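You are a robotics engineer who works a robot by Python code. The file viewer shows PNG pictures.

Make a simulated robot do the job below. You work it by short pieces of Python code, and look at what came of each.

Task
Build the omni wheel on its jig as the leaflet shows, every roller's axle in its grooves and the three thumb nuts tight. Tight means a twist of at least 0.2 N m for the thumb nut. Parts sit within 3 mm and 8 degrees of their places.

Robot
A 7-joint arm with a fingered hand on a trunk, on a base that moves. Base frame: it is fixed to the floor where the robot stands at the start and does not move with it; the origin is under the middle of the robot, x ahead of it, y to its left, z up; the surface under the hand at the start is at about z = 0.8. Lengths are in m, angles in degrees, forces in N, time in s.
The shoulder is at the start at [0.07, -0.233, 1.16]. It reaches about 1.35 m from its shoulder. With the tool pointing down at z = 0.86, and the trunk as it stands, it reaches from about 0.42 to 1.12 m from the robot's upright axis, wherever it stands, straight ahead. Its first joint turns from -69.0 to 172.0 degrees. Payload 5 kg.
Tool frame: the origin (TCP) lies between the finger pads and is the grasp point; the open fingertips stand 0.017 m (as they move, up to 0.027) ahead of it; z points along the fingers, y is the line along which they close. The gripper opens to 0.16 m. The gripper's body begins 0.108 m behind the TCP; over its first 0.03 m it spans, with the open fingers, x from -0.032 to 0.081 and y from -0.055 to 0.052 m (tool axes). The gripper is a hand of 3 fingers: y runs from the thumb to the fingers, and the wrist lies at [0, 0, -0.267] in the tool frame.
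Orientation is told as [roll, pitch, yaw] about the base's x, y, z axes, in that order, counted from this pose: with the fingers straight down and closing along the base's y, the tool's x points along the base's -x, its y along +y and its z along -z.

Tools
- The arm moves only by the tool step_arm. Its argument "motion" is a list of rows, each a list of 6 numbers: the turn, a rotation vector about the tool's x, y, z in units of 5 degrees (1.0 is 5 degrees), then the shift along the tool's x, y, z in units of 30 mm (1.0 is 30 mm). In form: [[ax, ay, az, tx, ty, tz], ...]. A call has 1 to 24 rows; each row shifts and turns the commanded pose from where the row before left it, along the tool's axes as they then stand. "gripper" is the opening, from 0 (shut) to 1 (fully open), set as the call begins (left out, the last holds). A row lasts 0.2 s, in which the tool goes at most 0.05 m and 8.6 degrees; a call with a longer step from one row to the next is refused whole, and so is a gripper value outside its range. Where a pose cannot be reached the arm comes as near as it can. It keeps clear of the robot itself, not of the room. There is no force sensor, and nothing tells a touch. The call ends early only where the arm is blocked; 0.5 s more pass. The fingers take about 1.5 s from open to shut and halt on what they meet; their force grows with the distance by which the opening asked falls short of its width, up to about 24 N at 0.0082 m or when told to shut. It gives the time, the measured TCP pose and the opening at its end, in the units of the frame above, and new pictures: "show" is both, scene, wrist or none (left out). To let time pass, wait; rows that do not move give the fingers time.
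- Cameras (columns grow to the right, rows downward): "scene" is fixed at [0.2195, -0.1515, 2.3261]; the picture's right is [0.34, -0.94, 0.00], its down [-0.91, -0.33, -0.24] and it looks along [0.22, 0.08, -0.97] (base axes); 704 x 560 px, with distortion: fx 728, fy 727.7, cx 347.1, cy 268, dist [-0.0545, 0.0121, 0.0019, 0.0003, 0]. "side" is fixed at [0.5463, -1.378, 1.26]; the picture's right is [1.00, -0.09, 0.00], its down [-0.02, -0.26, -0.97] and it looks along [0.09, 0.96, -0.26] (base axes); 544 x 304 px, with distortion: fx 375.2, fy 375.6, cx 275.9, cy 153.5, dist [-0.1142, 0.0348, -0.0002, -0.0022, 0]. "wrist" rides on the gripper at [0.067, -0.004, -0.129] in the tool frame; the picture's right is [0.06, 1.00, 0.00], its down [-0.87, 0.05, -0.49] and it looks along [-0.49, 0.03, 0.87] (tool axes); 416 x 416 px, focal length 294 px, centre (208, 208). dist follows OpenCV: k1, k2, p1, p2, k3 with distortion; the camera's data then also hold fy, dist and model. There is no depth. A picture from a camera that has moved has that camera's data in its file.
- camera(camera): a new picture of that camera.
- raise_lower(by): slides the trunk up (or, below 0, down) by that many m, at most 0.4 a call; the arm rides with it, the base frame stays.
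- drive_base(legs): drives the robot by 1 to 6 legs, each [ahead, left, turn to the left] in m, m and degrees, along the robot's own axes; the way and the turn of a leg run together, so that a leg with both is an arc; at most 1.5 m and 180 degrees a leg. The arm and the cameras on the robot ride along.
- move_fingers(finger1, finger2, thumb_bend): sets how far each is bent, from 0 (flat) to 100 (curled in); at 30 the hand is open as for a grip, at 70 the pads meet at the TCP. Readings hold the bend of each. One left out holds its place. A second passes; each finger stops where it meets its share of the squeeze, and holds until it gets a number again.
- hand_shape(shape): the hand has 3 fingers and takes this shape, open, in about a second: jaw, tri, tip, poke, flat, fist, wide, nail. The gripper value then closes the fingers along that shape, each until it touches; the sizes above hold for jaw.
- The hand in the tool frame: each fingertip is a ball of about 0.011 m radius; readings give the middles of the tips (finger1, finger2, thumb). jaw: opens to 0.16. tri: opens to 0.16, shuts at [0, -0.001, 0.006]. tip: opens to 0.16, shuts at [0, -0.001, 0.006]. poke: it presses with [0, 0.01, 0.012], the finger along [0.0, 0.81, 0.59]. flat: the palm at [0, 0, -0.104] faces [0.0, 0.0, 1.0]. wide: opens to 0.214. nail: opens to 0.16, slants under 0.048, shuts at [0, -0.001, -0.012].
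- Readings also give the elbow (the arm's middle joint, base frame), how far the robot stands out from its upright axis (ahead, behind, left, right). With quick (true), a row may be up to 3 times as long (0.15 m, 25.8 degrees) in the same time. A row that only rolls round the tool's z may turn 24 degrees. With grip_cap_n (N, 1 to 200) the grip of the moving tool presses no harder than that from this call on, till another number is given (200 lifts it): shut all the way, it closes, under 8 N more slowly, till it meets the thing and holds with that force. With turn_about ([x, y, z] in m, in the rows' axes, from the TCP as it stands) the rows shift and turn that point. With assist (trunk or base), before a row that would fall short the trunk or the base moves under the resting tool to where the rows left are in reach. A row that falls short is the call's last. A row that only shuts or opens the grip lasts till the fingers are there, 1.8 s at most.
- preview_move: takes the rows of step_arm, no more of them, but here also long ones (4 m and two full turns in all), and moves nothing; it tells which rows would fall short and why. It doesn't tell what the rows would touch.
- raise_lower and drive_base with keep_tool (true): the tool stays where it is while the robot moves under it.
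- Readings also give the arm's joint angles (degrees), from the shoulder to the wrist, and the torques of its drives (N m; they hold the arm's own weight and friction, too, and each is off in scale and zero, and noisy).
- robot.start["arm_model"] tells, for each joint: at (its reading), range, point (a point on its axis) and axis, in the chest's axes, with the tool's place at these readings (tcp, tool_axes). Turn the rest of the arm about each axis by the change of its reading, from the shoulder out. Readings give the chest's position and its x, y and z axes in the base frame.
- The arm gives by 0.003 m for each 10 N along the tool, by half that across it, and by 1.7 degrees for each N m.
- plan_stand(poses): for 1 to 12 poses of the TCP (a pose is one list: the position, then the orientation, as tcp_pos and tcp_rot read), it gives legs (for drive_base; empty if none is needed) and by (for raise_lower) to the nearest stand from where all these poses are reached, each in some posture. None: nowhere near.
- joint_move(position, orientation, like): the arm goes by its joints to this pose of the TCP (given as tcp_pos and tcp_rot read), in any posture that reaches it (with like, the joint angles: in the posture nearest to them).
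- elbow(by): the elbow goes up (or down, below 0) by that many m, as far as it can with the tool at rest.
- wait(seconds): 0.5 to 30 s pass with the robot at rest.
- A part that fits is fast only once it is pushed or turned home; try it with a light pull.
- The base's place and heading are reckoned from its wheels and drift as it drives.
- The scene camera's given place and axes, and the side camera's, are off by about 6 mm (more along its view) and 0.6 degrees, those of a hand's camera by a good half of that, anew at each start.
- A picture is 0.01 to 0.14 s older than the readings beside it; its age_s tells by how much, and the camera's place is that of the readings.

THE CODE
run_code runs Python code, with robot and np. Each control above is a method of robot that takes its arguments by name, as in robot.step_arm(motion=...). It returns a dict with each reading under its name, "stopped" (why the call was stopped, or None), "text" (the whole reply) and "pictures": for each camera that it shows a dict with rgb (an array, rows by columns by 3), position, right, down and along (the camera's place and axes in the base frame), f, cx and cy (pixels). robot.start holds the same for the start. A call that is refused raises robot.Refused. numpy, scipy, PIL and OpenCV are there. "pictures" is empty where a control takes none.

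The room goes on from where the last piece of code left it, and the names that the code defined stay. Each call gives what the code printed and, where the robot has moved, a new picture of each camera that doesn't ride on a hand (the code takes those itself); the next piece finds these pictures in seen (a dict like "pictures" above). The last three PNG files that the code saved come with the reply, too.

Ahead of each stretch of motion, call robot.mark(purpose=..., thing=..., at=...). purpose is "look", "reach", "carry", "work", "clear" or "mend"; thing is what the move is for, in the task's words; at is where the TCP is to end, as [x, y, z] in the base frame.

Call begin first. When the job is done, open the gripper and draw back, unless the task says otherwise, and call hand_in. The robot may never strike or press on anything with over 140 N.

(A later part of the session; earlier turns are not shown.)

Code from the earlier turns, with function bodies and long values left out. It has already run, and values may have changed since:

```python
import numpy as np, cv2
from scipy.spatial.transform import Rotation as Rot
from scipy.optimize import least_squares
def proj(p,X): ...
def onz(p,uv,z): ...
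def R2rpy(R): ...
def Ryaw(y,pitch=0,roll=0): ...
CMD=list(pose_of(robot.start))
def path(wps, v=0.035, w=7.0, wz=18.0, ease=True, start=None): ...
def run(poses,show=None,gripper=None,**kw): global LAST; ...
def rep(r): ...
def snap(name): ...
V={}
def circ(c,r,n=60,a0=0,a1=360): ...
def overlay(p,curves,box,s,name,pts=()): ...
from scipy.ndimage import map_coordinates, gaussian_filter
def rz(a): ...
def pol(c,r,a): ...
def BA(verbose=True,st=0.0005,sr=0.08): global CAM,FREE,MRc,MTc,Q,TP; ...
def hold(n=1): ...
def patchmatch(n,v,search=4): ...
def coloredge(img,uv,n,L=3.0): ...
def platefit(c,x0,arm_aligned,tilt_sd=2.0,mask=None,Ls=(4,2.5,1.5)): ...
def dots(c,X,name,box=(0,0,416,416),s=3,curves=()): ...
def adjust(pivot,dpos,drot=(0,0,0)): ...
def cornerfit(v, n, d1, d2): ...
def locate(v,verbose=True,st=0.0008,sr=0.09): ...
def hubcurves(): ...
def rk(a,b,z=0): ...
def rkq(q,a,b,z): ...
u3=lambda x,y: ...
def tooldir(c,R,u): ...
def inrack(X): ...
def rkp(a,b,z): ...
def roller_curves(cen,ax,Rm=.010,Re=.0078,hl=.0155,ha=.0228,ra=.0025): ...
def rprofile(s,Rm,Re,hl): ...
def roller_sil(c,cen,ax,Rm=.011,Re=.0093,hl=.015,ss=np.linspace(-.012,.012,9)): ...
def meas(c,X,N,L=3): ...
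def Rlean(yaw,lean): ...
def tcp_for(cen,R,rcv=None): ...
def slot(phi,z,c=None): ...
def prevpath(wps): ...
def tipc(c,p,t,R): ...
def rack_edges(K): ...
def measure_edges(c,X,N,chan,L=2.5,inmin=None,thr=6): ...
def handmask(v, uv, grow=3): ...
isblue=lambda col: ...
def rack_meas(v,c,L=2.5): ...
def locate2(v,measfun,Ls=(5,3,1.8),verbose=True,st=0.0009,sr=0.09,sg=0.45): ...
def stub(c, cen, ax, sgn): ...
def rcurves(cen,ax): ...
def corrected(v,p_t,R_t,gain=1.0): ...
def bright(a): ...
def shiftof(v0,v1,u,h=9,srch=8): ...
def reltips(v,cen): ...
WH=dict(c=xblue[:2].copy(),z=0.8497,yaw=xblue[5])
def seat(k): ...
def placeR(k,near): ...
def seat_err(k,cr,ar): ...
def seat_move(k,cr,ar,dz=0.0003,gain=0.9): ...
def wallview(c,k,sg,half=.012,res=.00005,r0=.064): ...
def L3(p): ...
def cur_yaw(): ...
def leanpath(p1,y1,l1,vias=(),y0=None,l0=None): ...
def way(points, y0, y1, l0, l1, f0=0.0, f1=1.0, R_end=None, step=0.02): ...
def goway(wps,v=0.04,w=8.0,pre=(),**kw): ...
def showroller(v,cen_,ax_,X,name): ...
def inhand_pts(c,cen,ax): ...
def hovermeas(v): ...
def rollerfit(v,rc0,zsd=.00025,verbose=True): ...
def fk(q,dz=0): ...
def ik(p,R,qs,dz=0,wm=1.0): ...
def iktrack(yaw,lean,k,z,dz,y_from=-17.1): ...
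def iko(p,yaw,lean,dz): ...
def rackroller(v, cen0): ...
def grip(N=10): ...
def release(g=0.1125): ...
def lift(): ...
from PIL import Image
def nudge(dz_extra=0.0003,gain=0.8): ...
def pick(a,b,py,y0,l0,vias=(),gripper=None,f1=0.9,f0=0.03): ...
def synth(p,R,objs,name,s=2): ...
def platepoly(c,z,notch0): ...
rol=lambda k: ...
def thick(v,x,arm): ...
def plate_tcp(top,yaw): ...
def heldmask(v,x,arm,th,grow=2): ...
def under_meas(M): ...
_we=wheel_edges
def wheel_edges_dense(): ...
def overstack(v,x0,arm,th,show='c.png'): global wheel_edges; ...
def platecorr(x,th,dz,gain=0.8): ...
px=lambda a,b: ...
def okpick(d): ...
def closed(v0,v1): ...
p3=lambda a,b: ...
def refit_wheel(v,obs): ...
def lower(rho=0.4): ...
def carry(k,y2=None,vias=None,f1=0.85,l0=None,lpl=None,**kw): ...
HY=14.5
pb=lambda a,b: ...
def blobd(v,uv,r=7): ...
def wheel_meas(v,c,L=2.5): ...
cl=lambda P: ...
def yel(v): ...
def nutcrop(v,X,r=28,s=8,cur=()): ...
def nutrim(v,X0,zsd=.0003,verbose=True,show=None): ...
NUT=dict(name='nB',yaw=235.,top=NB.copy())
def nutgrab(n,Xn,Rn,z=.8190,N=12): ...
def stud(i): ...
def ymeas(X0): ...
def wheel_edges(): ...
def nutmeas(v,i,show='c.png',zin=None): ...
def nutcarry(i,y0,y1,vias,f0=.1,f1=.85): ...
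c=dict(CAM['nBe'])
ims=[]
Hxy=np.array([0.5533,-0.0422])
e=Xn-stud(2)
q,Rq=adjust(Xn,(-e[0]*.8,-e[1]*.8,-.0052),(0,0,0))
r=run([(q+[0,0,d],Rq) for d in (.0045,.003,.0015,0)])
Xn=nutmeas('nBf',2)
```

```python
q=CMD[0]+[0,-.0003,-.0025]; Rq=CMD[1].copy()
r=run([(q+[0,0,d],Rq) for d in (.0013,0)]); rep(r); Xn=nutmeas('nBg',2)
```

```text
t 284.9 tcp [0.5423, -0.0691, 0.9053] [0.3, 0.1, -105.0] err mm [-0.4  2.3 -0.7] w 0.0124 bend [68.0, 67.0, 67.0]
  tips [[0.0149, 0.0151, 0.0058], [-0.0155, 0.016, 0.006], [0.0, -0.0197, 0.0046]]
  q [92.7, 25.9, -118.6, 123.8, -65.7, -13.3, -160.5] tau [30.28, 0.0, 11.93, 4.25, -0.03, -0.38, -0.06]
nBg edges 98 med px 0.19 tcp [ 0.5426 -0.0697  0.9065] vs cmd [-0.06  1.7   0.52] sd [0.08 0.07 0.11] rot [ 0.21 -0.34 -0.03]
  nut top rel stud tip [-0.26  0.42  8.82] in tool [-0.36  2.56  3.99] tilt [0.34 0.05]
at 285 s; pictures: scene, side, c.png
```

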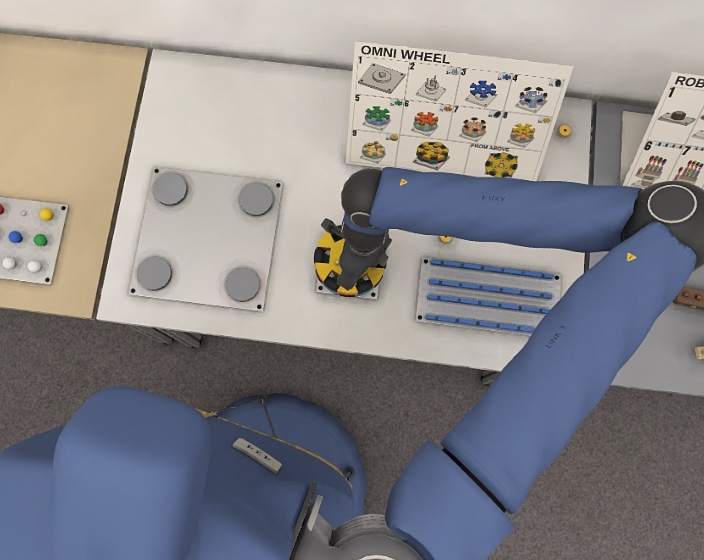

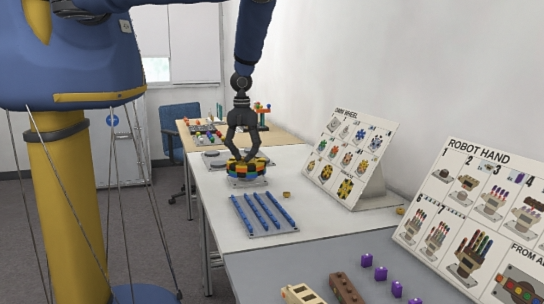

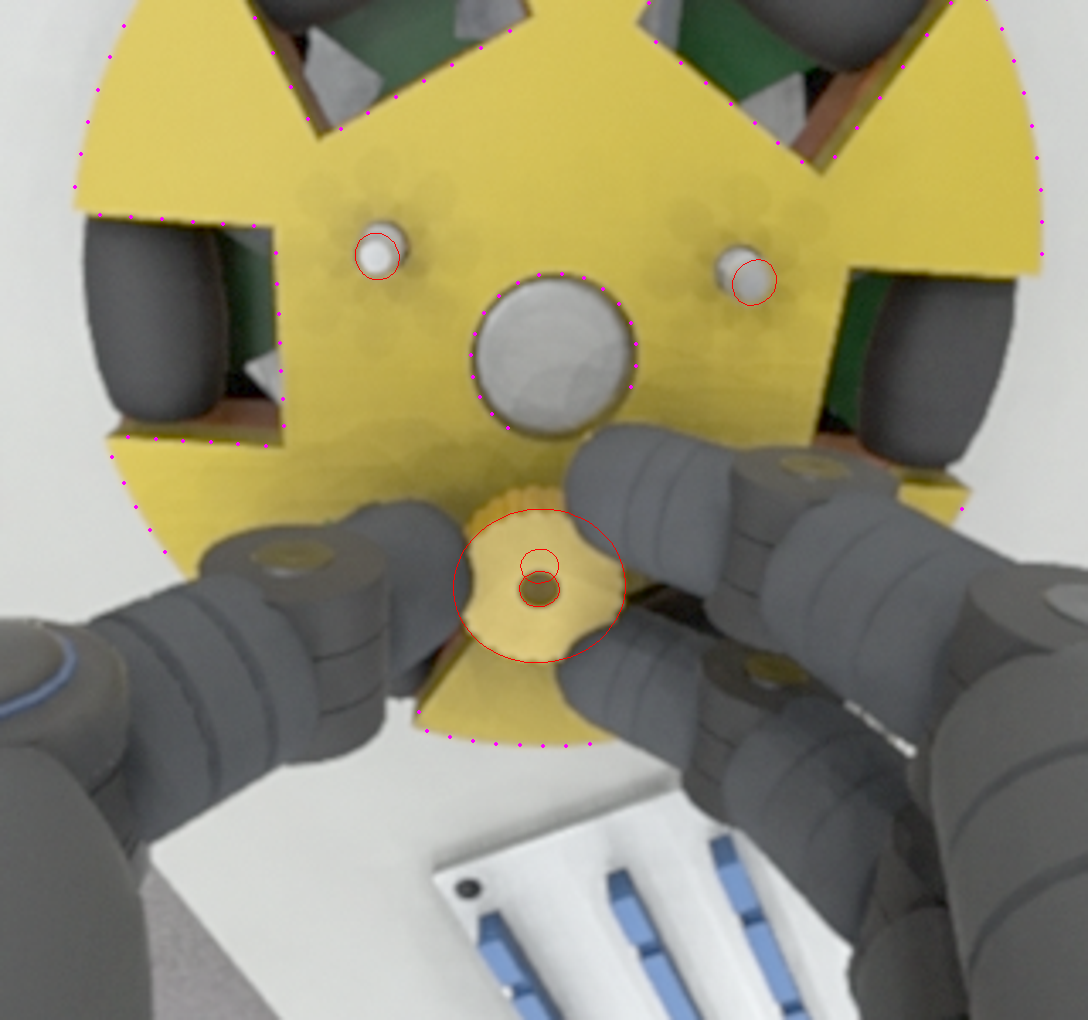

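```python
q=CMD[0]+[0,0,-.0022]; Rq=CMD[1].copy()
r=run([(q+[0,0,d],Rq) for d in (.0011,0)]); rep(r); Xn=nutmeas('nBh',2)
```

```text
t 285.5 tcp [0.5434, -0.0702, 0.9051] [0.3, 0.1, -105.0] err mm [0.7 1.2 1.3] w 0.0125 bend [68.0, 67.0, 67.0]
  tips [[0.0148, 0.0149, 0.0044], [-0.0155, 0.016, 0.006], [0.0, -0.0197, 0.0046]]
  q [92.6, 25.9, -118.6, 123.7, -65.6, -13.3, -160.6] tau [30.22, 0.41, 10.75, 3.96, 0.06, -0.75, 0.07]
nBh edges 99 med px 0.18 tcp [ 0.5429 -0.0698  0.9061] vs cmd [0.24 1.58 2.33] sd [0.08 0.07 0.1 ] rot [ 0.22 -0.35 -0.02]
  nut top rel stud tip [-0.29  0.23  8.44] in tool [-0.52  2.25  3.99] tilt [0.34 0.06]
at 285 s; pictures: scene, side, c.png
```

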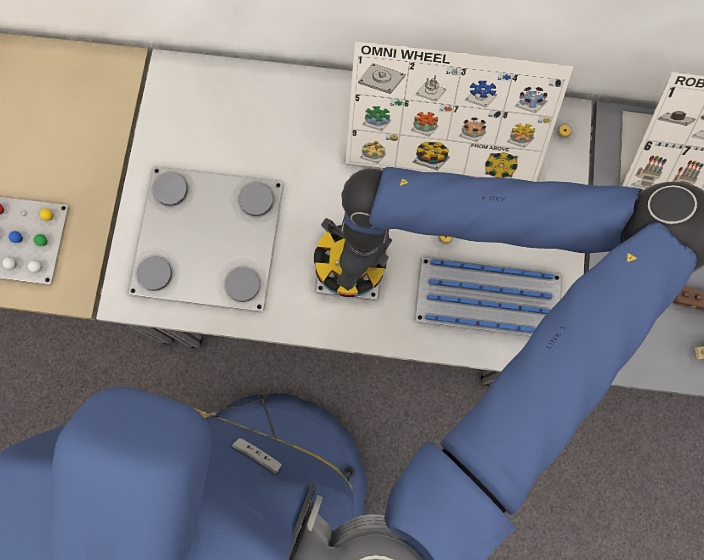

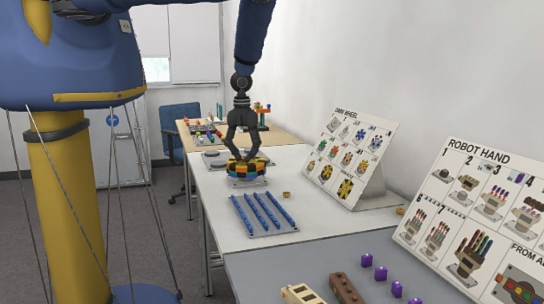

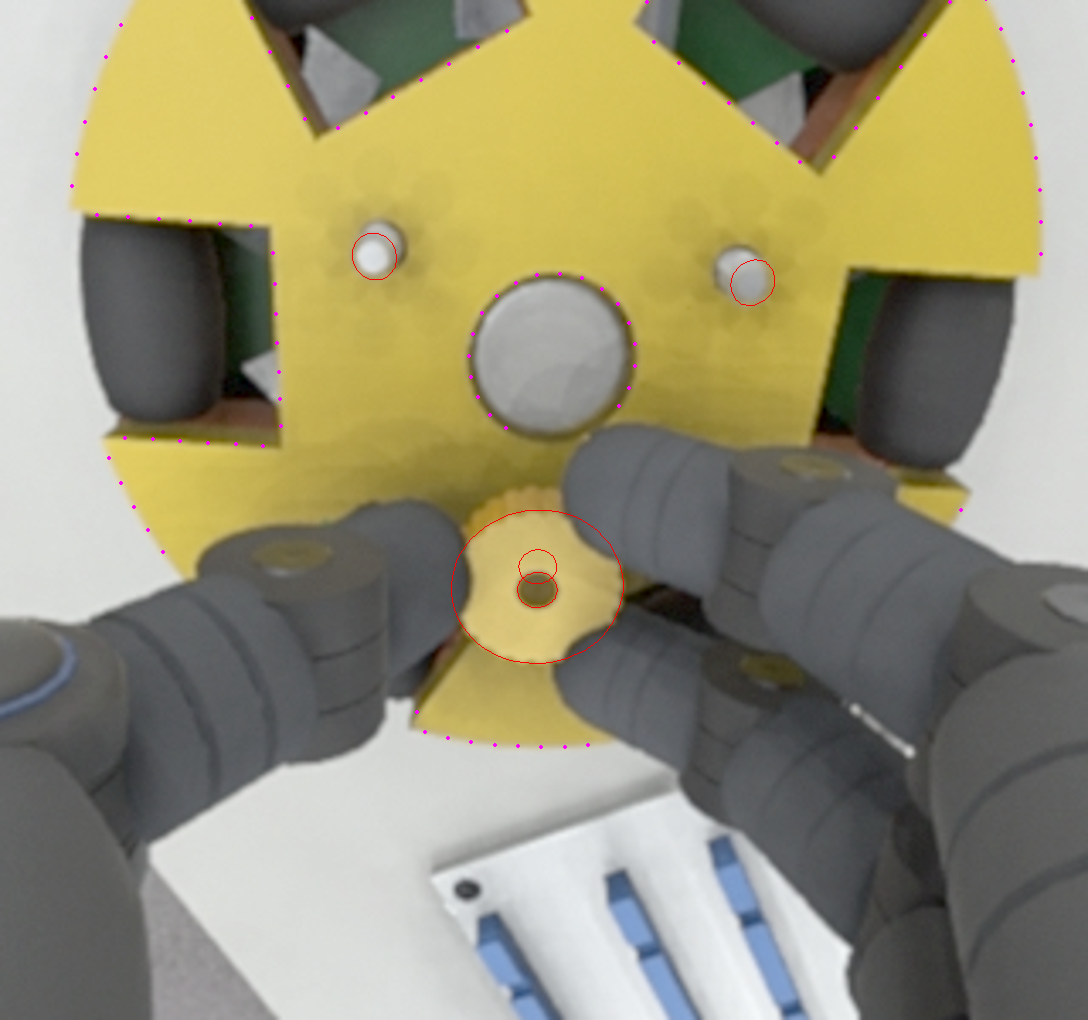

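```python
def turnposes(ang,dz,step=20.,piv=None,ease=True,st=None):
    p0,R0=st or (CMD[0].copy(),CMD[1].copy()); piv=NUT['ax'] if piv is None else piv; P=p0+R0@piv; A=abs(ang)
    if ease and A>70:
        n=int(np.ceil((A-20)/step)); inc=[10]+[(A-20)/n]*n+[10]
    else:
        n=int(np.ceil(A/step)); inc=[A/n]*n
    out=[]
    for a in np.cumsum(inc):
        R=R0@Rot.from_euler('z',-np.sign(ang)*a,degrees=True).as_matrix()   # the tool's z points down: yaw up is minus about it
        out.append((P+[0,0,dz*a/A]-R@piv,R))
    return out
NUT['ax']=np.array([-.0004,.0023,0]); NUT['in']=np.array([-.0005,.0023,.004])
pw=turnposes(-320,-.0012,22.); print(len(pw),[round(R2rpy(R)[2]) for p,R in pw])
robot.mark(purpose='work',thing='thumb nut',at=L3(pw[-1][0]))
r=run(pw,quick=True); rep(r); NUT['yaw']=255-320; Xn=nutmeas('nBi',2)
```

```text
16 [-115, -136, -158, -179, 159, 138, 116, 95, 74, 52, 31, 9, -12, -34, -55, -65]
t 289.2 tcp [0.5433, -0.0725, 0.9025] [0.1, -0.4, -64.9] err mm [ 0.8  0.5 -0.1] w 0.0141 bend [68.0, 67.0, 66.0]
  tips [[0.0148, 0.0149, 0.0044], [-0.0155, 0.016, 0.006], [0.0003, -0.0188, 0.004]]
  q [87.7, 28.0, -111.9, 123.5, -72.1, -14.6, 158.6] tau [28.71, 0.98, 11.11, 4.72, -0.12, -0.22, 0.11]
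nBi edges 90 med px 0.23 tcp [ 0.5424 -0.0717  0.904 ] vs cmd [-0.17  1.23  1.41] sd [0.09 0.08 0.14] rot [-0.12 -0.17  0.08]
  nut top rel stud tip [-0.01 -0.4   6.29] in tool [-0.99  2.72  4.  ] tilt [-0.  -0.4]
at 289 s; pictures: scene, side, c.png
```

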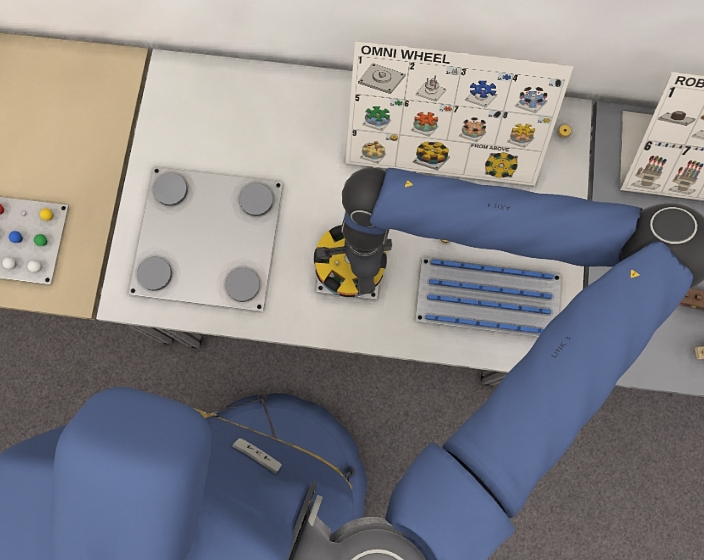

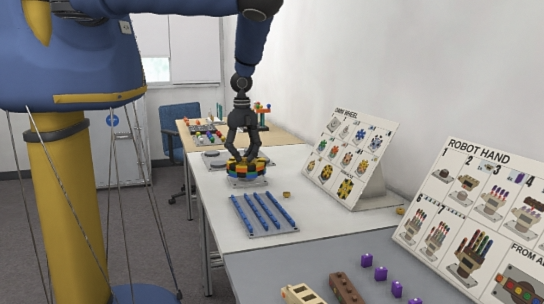

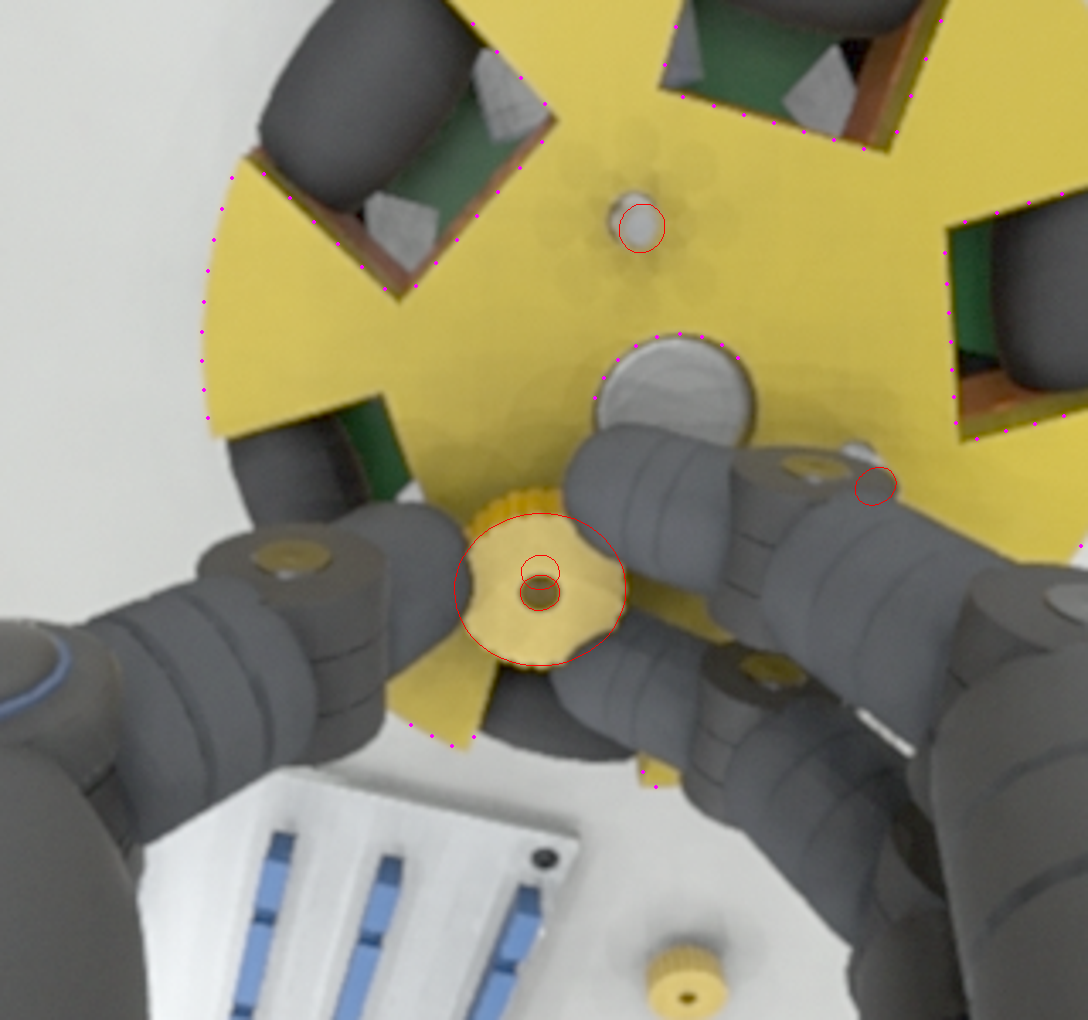

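```python
def nutz(v,i):
    # the nut's axis is on the stud: its height follows from where its hole shows
    c=CAM[v]; S=stud(i); u=blobd(v,proj(c,S+[0,0,NUT.get('h',.006)])[0],9)
    for it in range(2): u=blobd(v,u,9)
    s=least_squares(lambda h:proj(c,S+[0,0,h[0]*1e-3])[0]-u,[6.]); NUT['h']=s.x[0]*1e-3; print('  nut top over the tip by the hole',s.x.round(2),'side res px',np.linalg.norm(s.fun).round(2)); return s.x[0]
for v in ('nBg','nBh','nBi'): nutz(v,2)
def back(ang,zend,g=.15,shiftxy=(0,0)):
    pw=turnposes(ang,zend-CMD[0][2],22.); pw=[(p+np.r_[shiftxy,0]*min(1,(j+1)/4),R) for j,(p,R) in enumerate(pw)]
    robot.mark(purpose='work',thing='thumb nut',at=L3(pw[-1][0]))
    r=run(hold(1)+pw,gripper=g,quick=True); rep(r); NUT['yaw']+=ang; return r
def look(v,i,show='c.png'):
    snap(v); locate(v,False); c,X=locate2(v,ymeas(stud(i)+[0,0,.006])); h=nutz(v,i); t,R=TP[v]; Xn=stud(i)+[0,0,h*1e-3]; e=R.T@(Xn-t)*1000; print('  nut top in tool',e.round(2))
    cc=dict(c); cc['rgb']=bright(c['rgb']); dots(cc,X,show,(60,20,380,320),3.,curves=[circ(Xn,.013),circ(Xn,.003)]+[circ(stud(j),.003) for j in range(3) if j!=i]); return e
r=back(322,.9033); e=look('nBj',2)
```

```text
nut top over the tip by the hole [8.15] side res px 0.62
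  nut top over the tip by the hole [8.15] side res px 0.61
  nut top over the tip by the hole [6.93] side res px 0.44
t 294.0 tcp [0.5445, -0.07, 0.9014] [0.2, -0.1, -102.7] err mm [ 1.9  1.5 -1.9] w 0.0251 bend [64.0, 64.0, 64.0]
  tips [[0.0147, 0.0222, 0.006], [-0.0154, 0.0233, 0.0063], [-0.0001, -0.0235, 0.0055]]
  q [101.3, 20.2, -130.6, 124.2, -53.7, -10.6, -160.4] tau [31.55, -0.3, 9.7, 4.58, 0.28, -0.13, 0.01]
nBj edges 98 med px 0.16 tcp [ 0.5442 -0.0708  0.9026] vs cmd [ 1.55  0.64 -0.67] sd [0.07 0.06 0.1 ] rot [ 0.05 -0.14  0.18]
  nut top over the tip by the hole [7.18] side res px 0.92
  nut top in tool [-0.05  1.12  1.75]
at 294 s; pictures: scene, side, c.png
```

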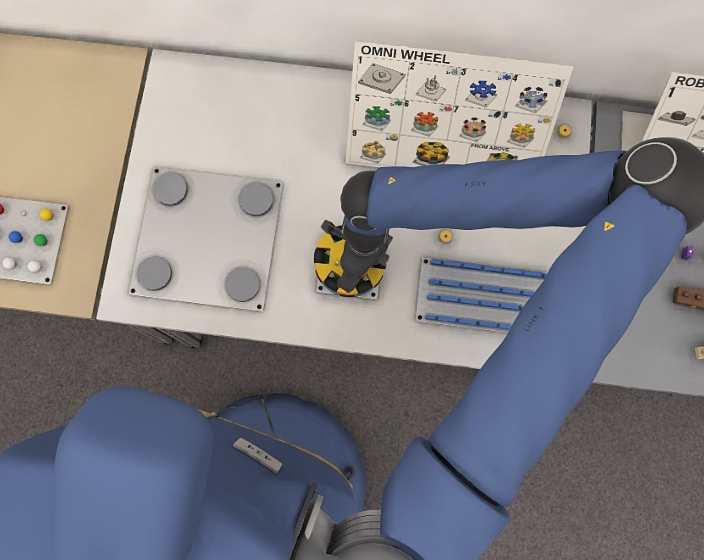

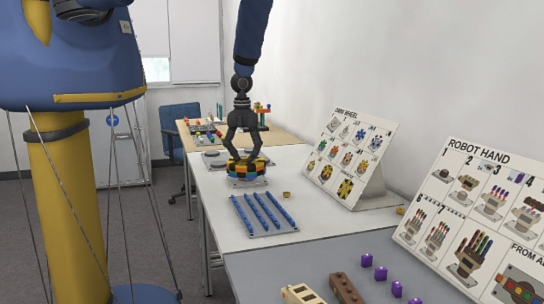

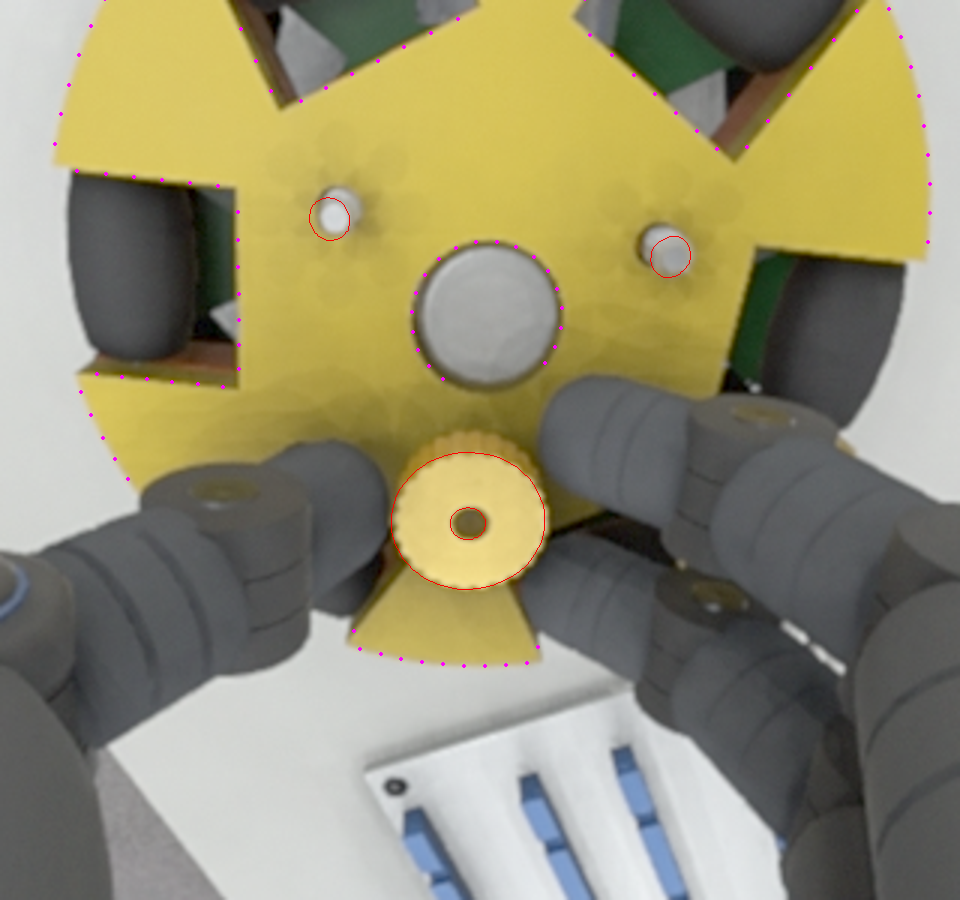

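```python
def stroke(ang,dz,N=12,pre=(0,0,0),step=22.):
    st=(CMD[0]+np.array(pre),CMD[1].copy())
    if np.linalg.norm(pre)>0: run([st])
    pw=turnposes(ang,dz,step,st=st); robot.mark(purpose='work',thing='thumb nut',at=L3(pw[-1][0]))
    r=run([st]+pw,gripper=0.,grip_cap_n=N,quick=True); rep(r); NUT['yaw']+=ang; return r
r=stroke(-322,-.0006); e=look('nBk',2)
```

```text
t 298.8 tcp [0.5428, -0.0715, 0.9007] [0.2, -0.4, -65.4] err mm [ 0.3  1.5 -2. ] w 0.0106 bend [70.0, 70.0, 67.0]
  tips [[0.0152, 0.0104, 0.003], [-0.016, 0.0116, 0.0054], [0.0, -0.0151, 0.0037]]
  q [88.7, 27.6, -113.4, 123.5, -70.7, -14.6, 159.2] tau [31.59, 0.09, 13.97, 4.36, 0.61, -0.66, -0.09]
nBk edges 87 med px 0.21 tcp [ 0.5431 -0.0725  0.902 ] vs cmd [ 0.51  0.49 -0.73] sd [0.1  0.06 0.14] rot [-0.01 -0.39  0.61]
  nut top over the tip by the hole [7.46] side res px 0.12
  nut top in tool [0.28 2.6  0.82]
at 299 s; pictures: scene, side, c.png
```

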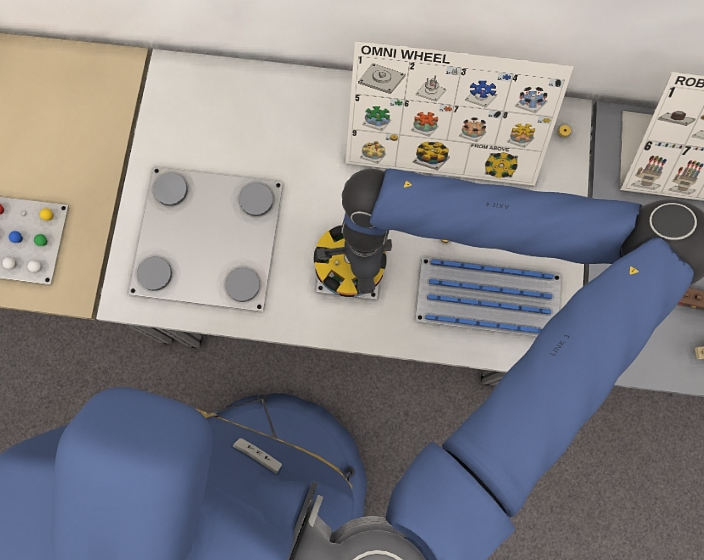

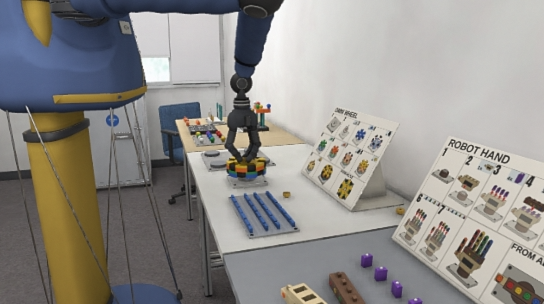

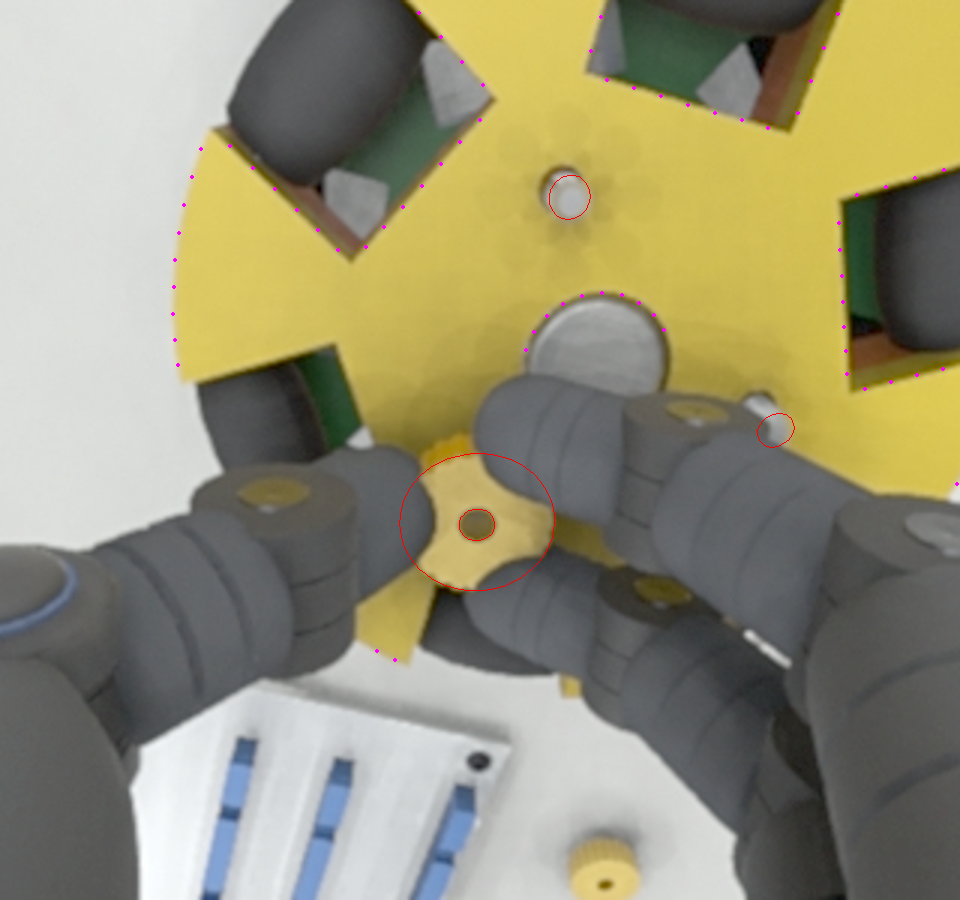

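```python
def taus(n=6):
    T=[]
    for j in range(n):
        r=robot.camera(camera='wrist')
        if 'joint torques' not in r: r=robot.wait(seconds=.5)
        T.append(r['joint torques'])
    T=np.array(T); print('  tau7',T[:,6].round(2),'mean',T.mean(0).round(2),'t',r.get('time_s')); return T.mean(0)
r=robot.camera(camera='wrist'); print(r['text'][:600])
T=taus(4)
```

```text
taken
  tau7 [0.05 0.03 0.04 0.06] mean [31.7   0.13 13.3   4.56  0.44 -0.89  0.04] t 300.8
at 301 s; pictures: scene, side
```

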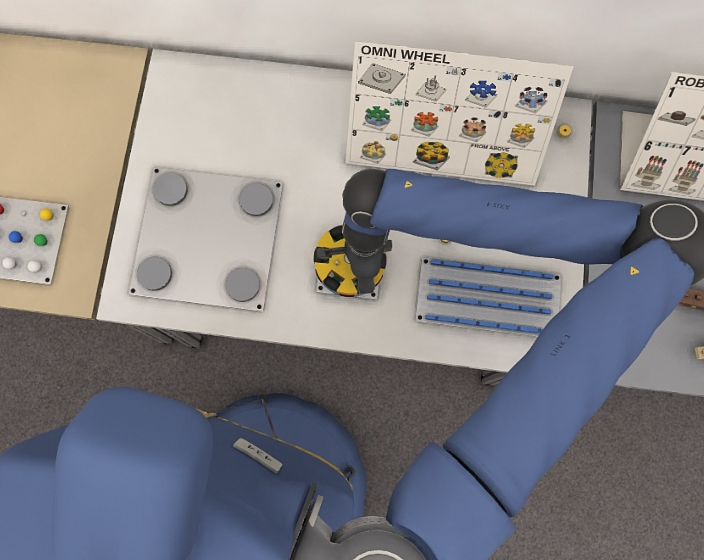

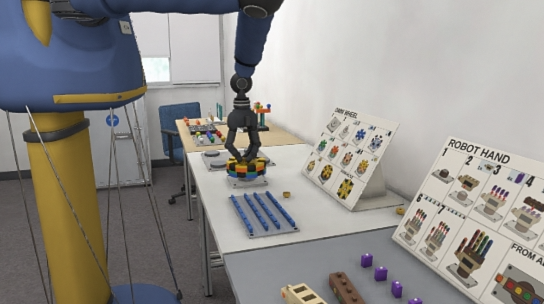

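```python
r=back(322,.9037,g=.17); e=look('nBl',2)
def tipfit(v,j):
    c=CAM[v]; a=V[v]['rgb'].astype(float); u=proj(c,stud(j)-[0,0,.004])[0]; ys,xs=np.mgrid[-12:13,-12:13]
    for it in range(3):
        col=np.stack([map_coordinates(a[:,:,k],[ys+u[1],xs+u[0]],order=1) for k in range(3)],-1); f=col[...,2]/np.maximum(col[...,0],1); f0=np.median(f[(xs**2+ys**2)>110])
        w=np.clip((f-f0)/(1-f0),0,1)*np.clip(col[...,0]/70,0,1)*((xs**2+ys**2)<130); w[w<.15]=0; u=u+[(w*xs).sum()/w.sum(),(w*ys).sum()/w.sum()]
    return (np.ravel(onz(c,np.array([u]),.8885))-stud(j))[:2]*1000
for v in ('nBd','nBe','nBf','nBg','nBh','nBj','nBl'): print(v,tipfit(v,0).round(2),tipfit(v,1).round(2))
```

```text
t 305.7 tcp [0.5437, -0.0712, 0.9025] [0.3, -0.3, -103.0] err mm [ 1.1  0.3 -1.2] w 0.0271 bend [63.0, 63.0, 64.0]
  tips [[0.0153, 0.0237, 0.0063], [-0.0148, 0.0236, 0.0059], [-0.0002, -0.0263, 0.0051]]
  q [102.6, 19.1, -132.3, 124.3, -52.0, -10.2, -159.7] tau [31.75, 0.99, 9.55, 4.7, 0.25, -0.03, -0.13]
nBl edges 100 med px 0.18 tcp [ 0.5446 -0.0712  0.9032] vs cmd [ 1.99  0.25 -0.47] sd [0.08 0.07 0.11] rot [-0.04 -0.21 -0.84]
  nut top over the tip by the hole [6.12] side res px 0.86
  nut top in tool [0.26 0.59 3.41]
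nBd [-0.28  0.37] [-0.06  0.23]
nBe [-0.2   0.32] [-0.11  0.29]
nBf [-0.33  0.35] [-0.07  0.26]
nBg [-0.31  0.31] [-0.14  0.22]
nBh [-0.35  0.27] [-0.19  0.29]
nBj [ 0.75 -0.06] [0.9 0.3]
nBl [0.8  0.12] [0.86 0.31]
at 306 s; pictures: scene, side, c.png
```

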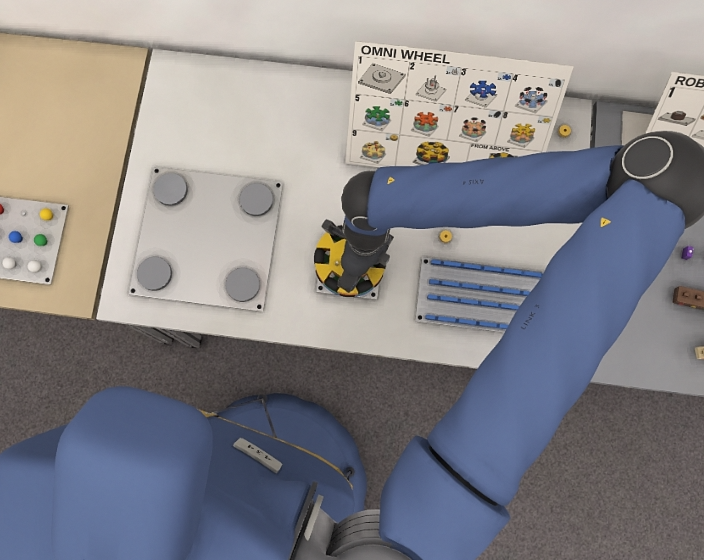

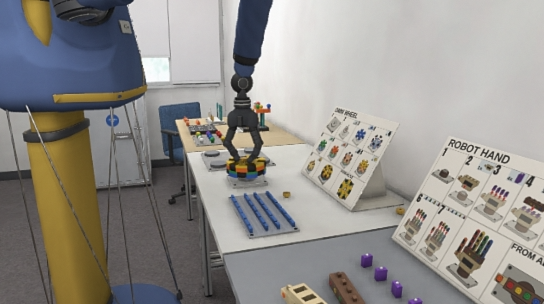

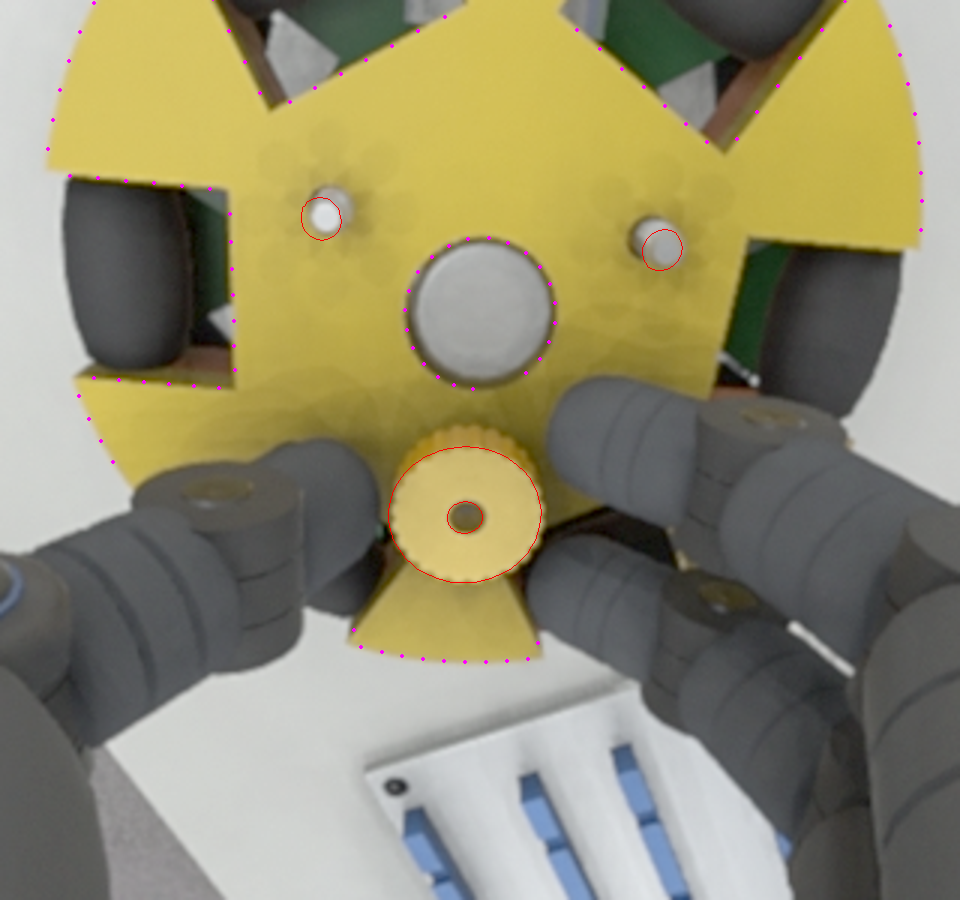

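```python
r=stroke(-322,-.0008); e=look('nBm',2,show='b.png'); T=r['joint torques'][6]
if T<.2: r=back(322,.9037,g=.17,shiftxy=(0,0)); e=look('nBn',2); print(tipfit('nBn',0).round(2),tipfit('nBn',1).round(2))
```

```text
t 310.3 tcp [0.5441, -0.0716, 0.9011] [-0.1, -0.3, -65.2] err mm [ 1.6  1.4 -1.8] w 0.0129 bend [69.0, 69.0, 66.0]
  tips [[0.0147, 0.0131, 0.0048], [-0.0148, 0.014, 0.0061], [-0.0001, -0.0165, 0.0044]]
  q [87.3, 28.2, -111.6, 123.2, -72.2, -14.5, 158.3] tau [31.47, 0.62, 12.76, 5.23, 0.37, -0.65, 0.0]
nBm edges 88 med px 0.21 tcp [ 0.5435 -0.0721  0.9021] vs cmd [ 0.98  0.86 -0.84] sd [0.1  0.06 0.13] rot [-0.01 -0.01  0.81]
  nut top over the tip by the hole [6.18] side res px 0.18
  nut top in tool [0.14 2.02 2.17]
t 315.3 tcp [0.5433, -0.0687, 0.9029] [0.1, -0.3, -103.3] err mm [ 0.7  2.8 -0.8] w 0.0276 bend [64.0, 63.0, 63.0]
  tips [[0.0147, 0.0237, 0.0059], [-0.0147, 0.0239, 0.006], [-0.0001, -0.0259, 0.0046]]
  q [101.6, 20.1, -130.3, 124.4, -54.1, -10.2, -159.7] tau [31.44, 0.66, 9.84, 3.94, 0.15, -0.06, -0.03]
nBn edges 101 med px 0.19 tcp [ 0.5449 -0.0696  0.9042] vs cmd [2.24 1.88 0.48] sd [0.07 0.06 0.1 ] rot [-0.11 -0.12 -0.28]
  nut top over the tip by the hole [5.54] side res px 0.93
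  nut top in tool [-1.38  0.71  4.94]
[ 0.87 -0.05] [0.92 0.3 ]
at 315 s; pictures: scene, side, b.png, c.png
```

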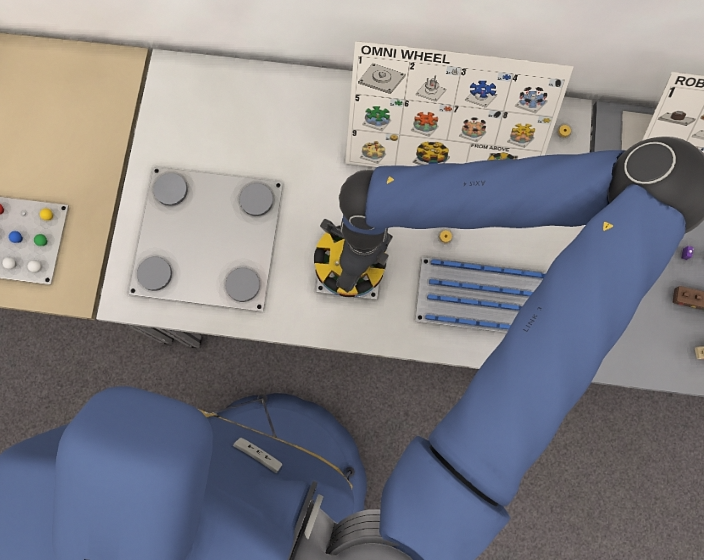

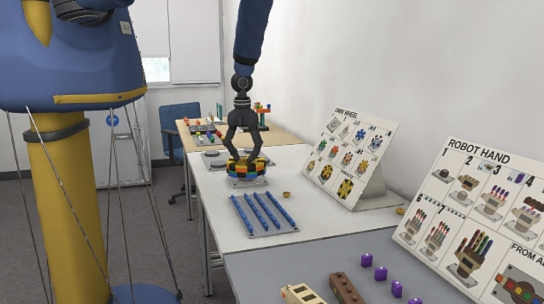

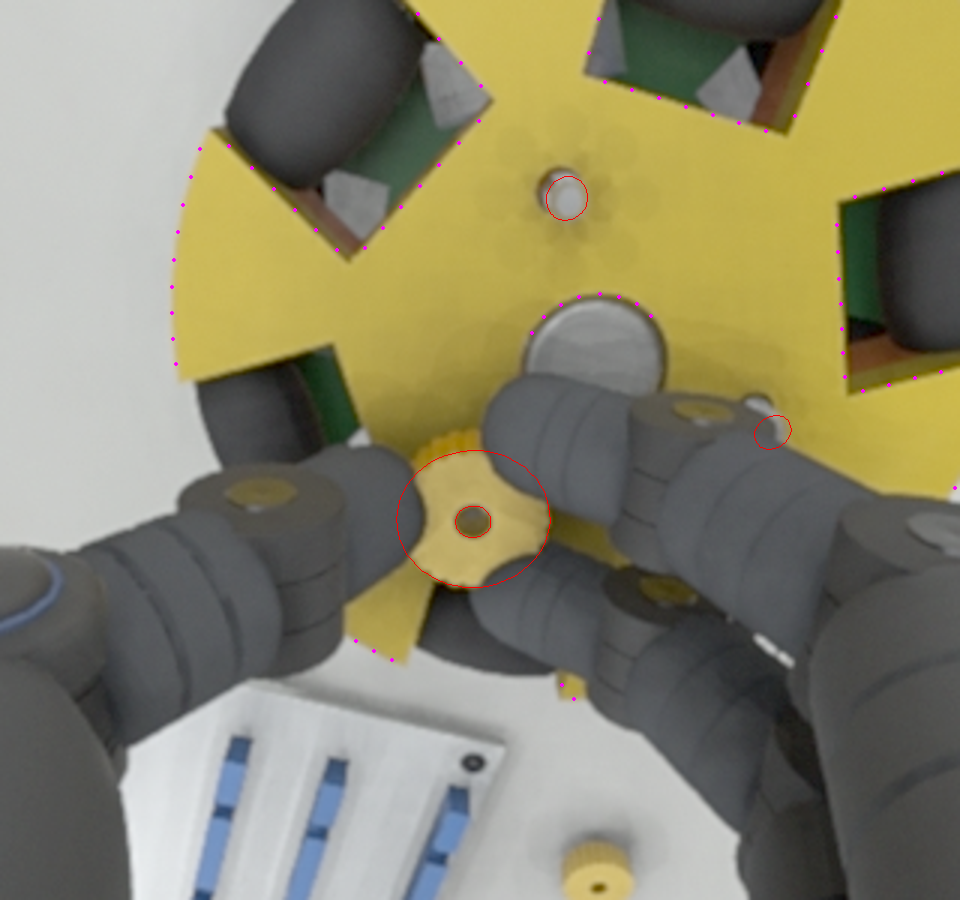

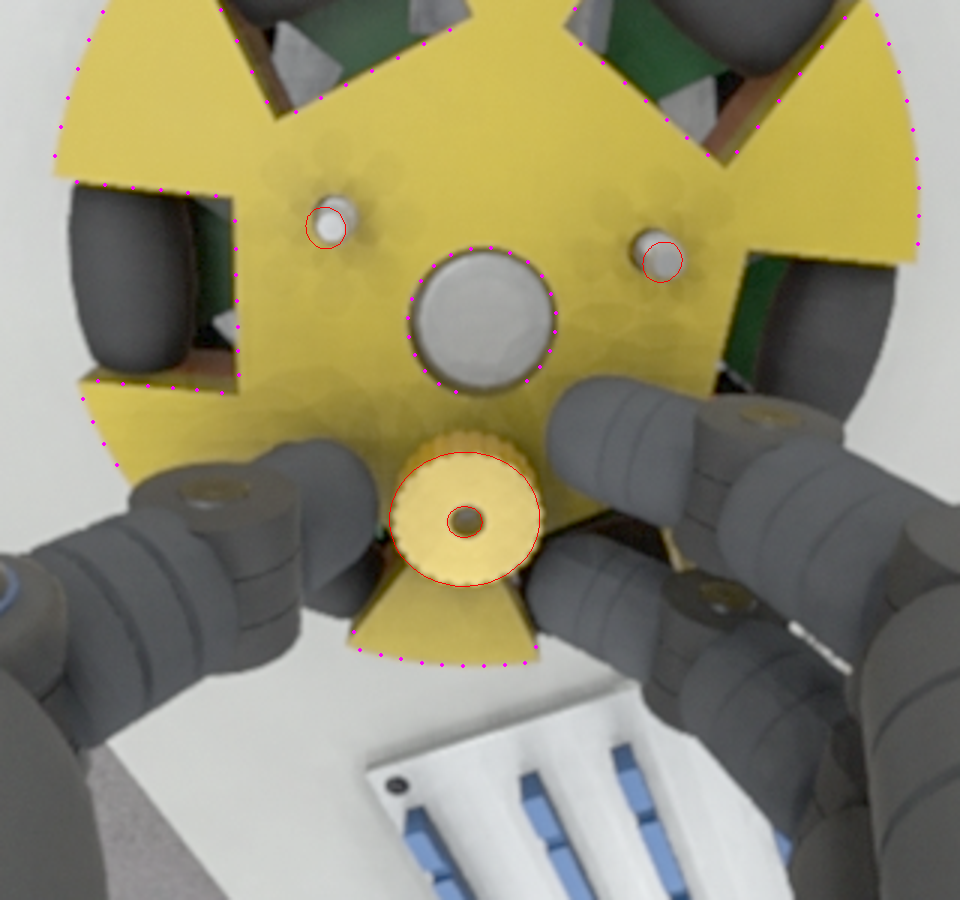

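```python
P=CMD[0]+CMD[1]@NUT['ax']; print('cmd axis rel stud',((P-stud(2))*1000).round(2))
ERR=np.array([.0014,.0011]); want=stud(2)[:2]+[.0004,0]-ERR; pre=np.r_[want-P[:2],-.0005]; print(pre*1000)
def stroke(ang,dz,N=12,pre=(0,0,0),step=22.,closeit=True):
    st=(CMD[0]+np.array(pre),CMD[1].copy())
    if np.linalg.norm(pre)>0: run([st])
    pw=turnposes(ang,dz,step,st=st); robot.mark(purpose='work',thing='thumb nut',at=L3(pw[-1][0]))
    r=run(([st] if closeit else [])+pw,gripper=0. if closeit else None,grip_cap_n=N,quick=True); rep(r); NUT['yaw']+=ang; return r
r=stroke(-161,-.0003,pre=pre)
if r['joint torques'][6]<.17: r=stroke(-161,-.0003,closeit=False)
e=look('nBo',2)
```

```text
cmd axis rel stud [-0.48 -1.25 10.  ]
[-0.518   0.1503 -0.5   ]
t 318.7 tcp [0.5482, -0.0706, 0.9018] [-0.1, 0.2, 95.9] err mm [ 1.6  1.8 -1.1] w 0.0125 bend [69.0, 68.0, 67.0]
  tips [[0.0146, 0.0145, 0.0051], [-0.0144, 0.0154, 0.0063], [0.0007, -0.0161, 0.0035]]
  q [92.2, 26.0, -118.3, 123.0, -65.9, -13.2, -2.1] tau [30.96, 0.38, 11.46, 6.28, -0.32, 0.12, 0.02]
t 321.0 tcp [0.5428, -0.0721, 0.9008] [-0.1, -0.4, -65.3] err mm [ 0.8  0.7 -1.8] w 0.0116 bend [70.0, 70.0, 67.0]
  tips [[0.0153, 0.0124, 0.0043], [-0.0158, 0.0116, 0.0046], [0.0007, -0.0161, 0.0035]]
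  q [88.3, 27.7, -113.0, 123.3, -71.2, -14.4, 158.8] tau [33.42, -0.25, 13.39, 4.36, -0.11, -0.91, 0.03]
nBo edges 86 med px 0.24 tcp [ 0.5435 -0.0723  0.9023] vs cmd [ 1.44  0.49 -0.29] sd [0.1  0.06 0.14] rot [-0.15 -0.11  0.2 ]
  nut top over the tip by the hole [4.88] side res px 0.47
  nut top in tool [0.36 2.17 3.73]
at 321 s; pictures: scene, side, c.png
```

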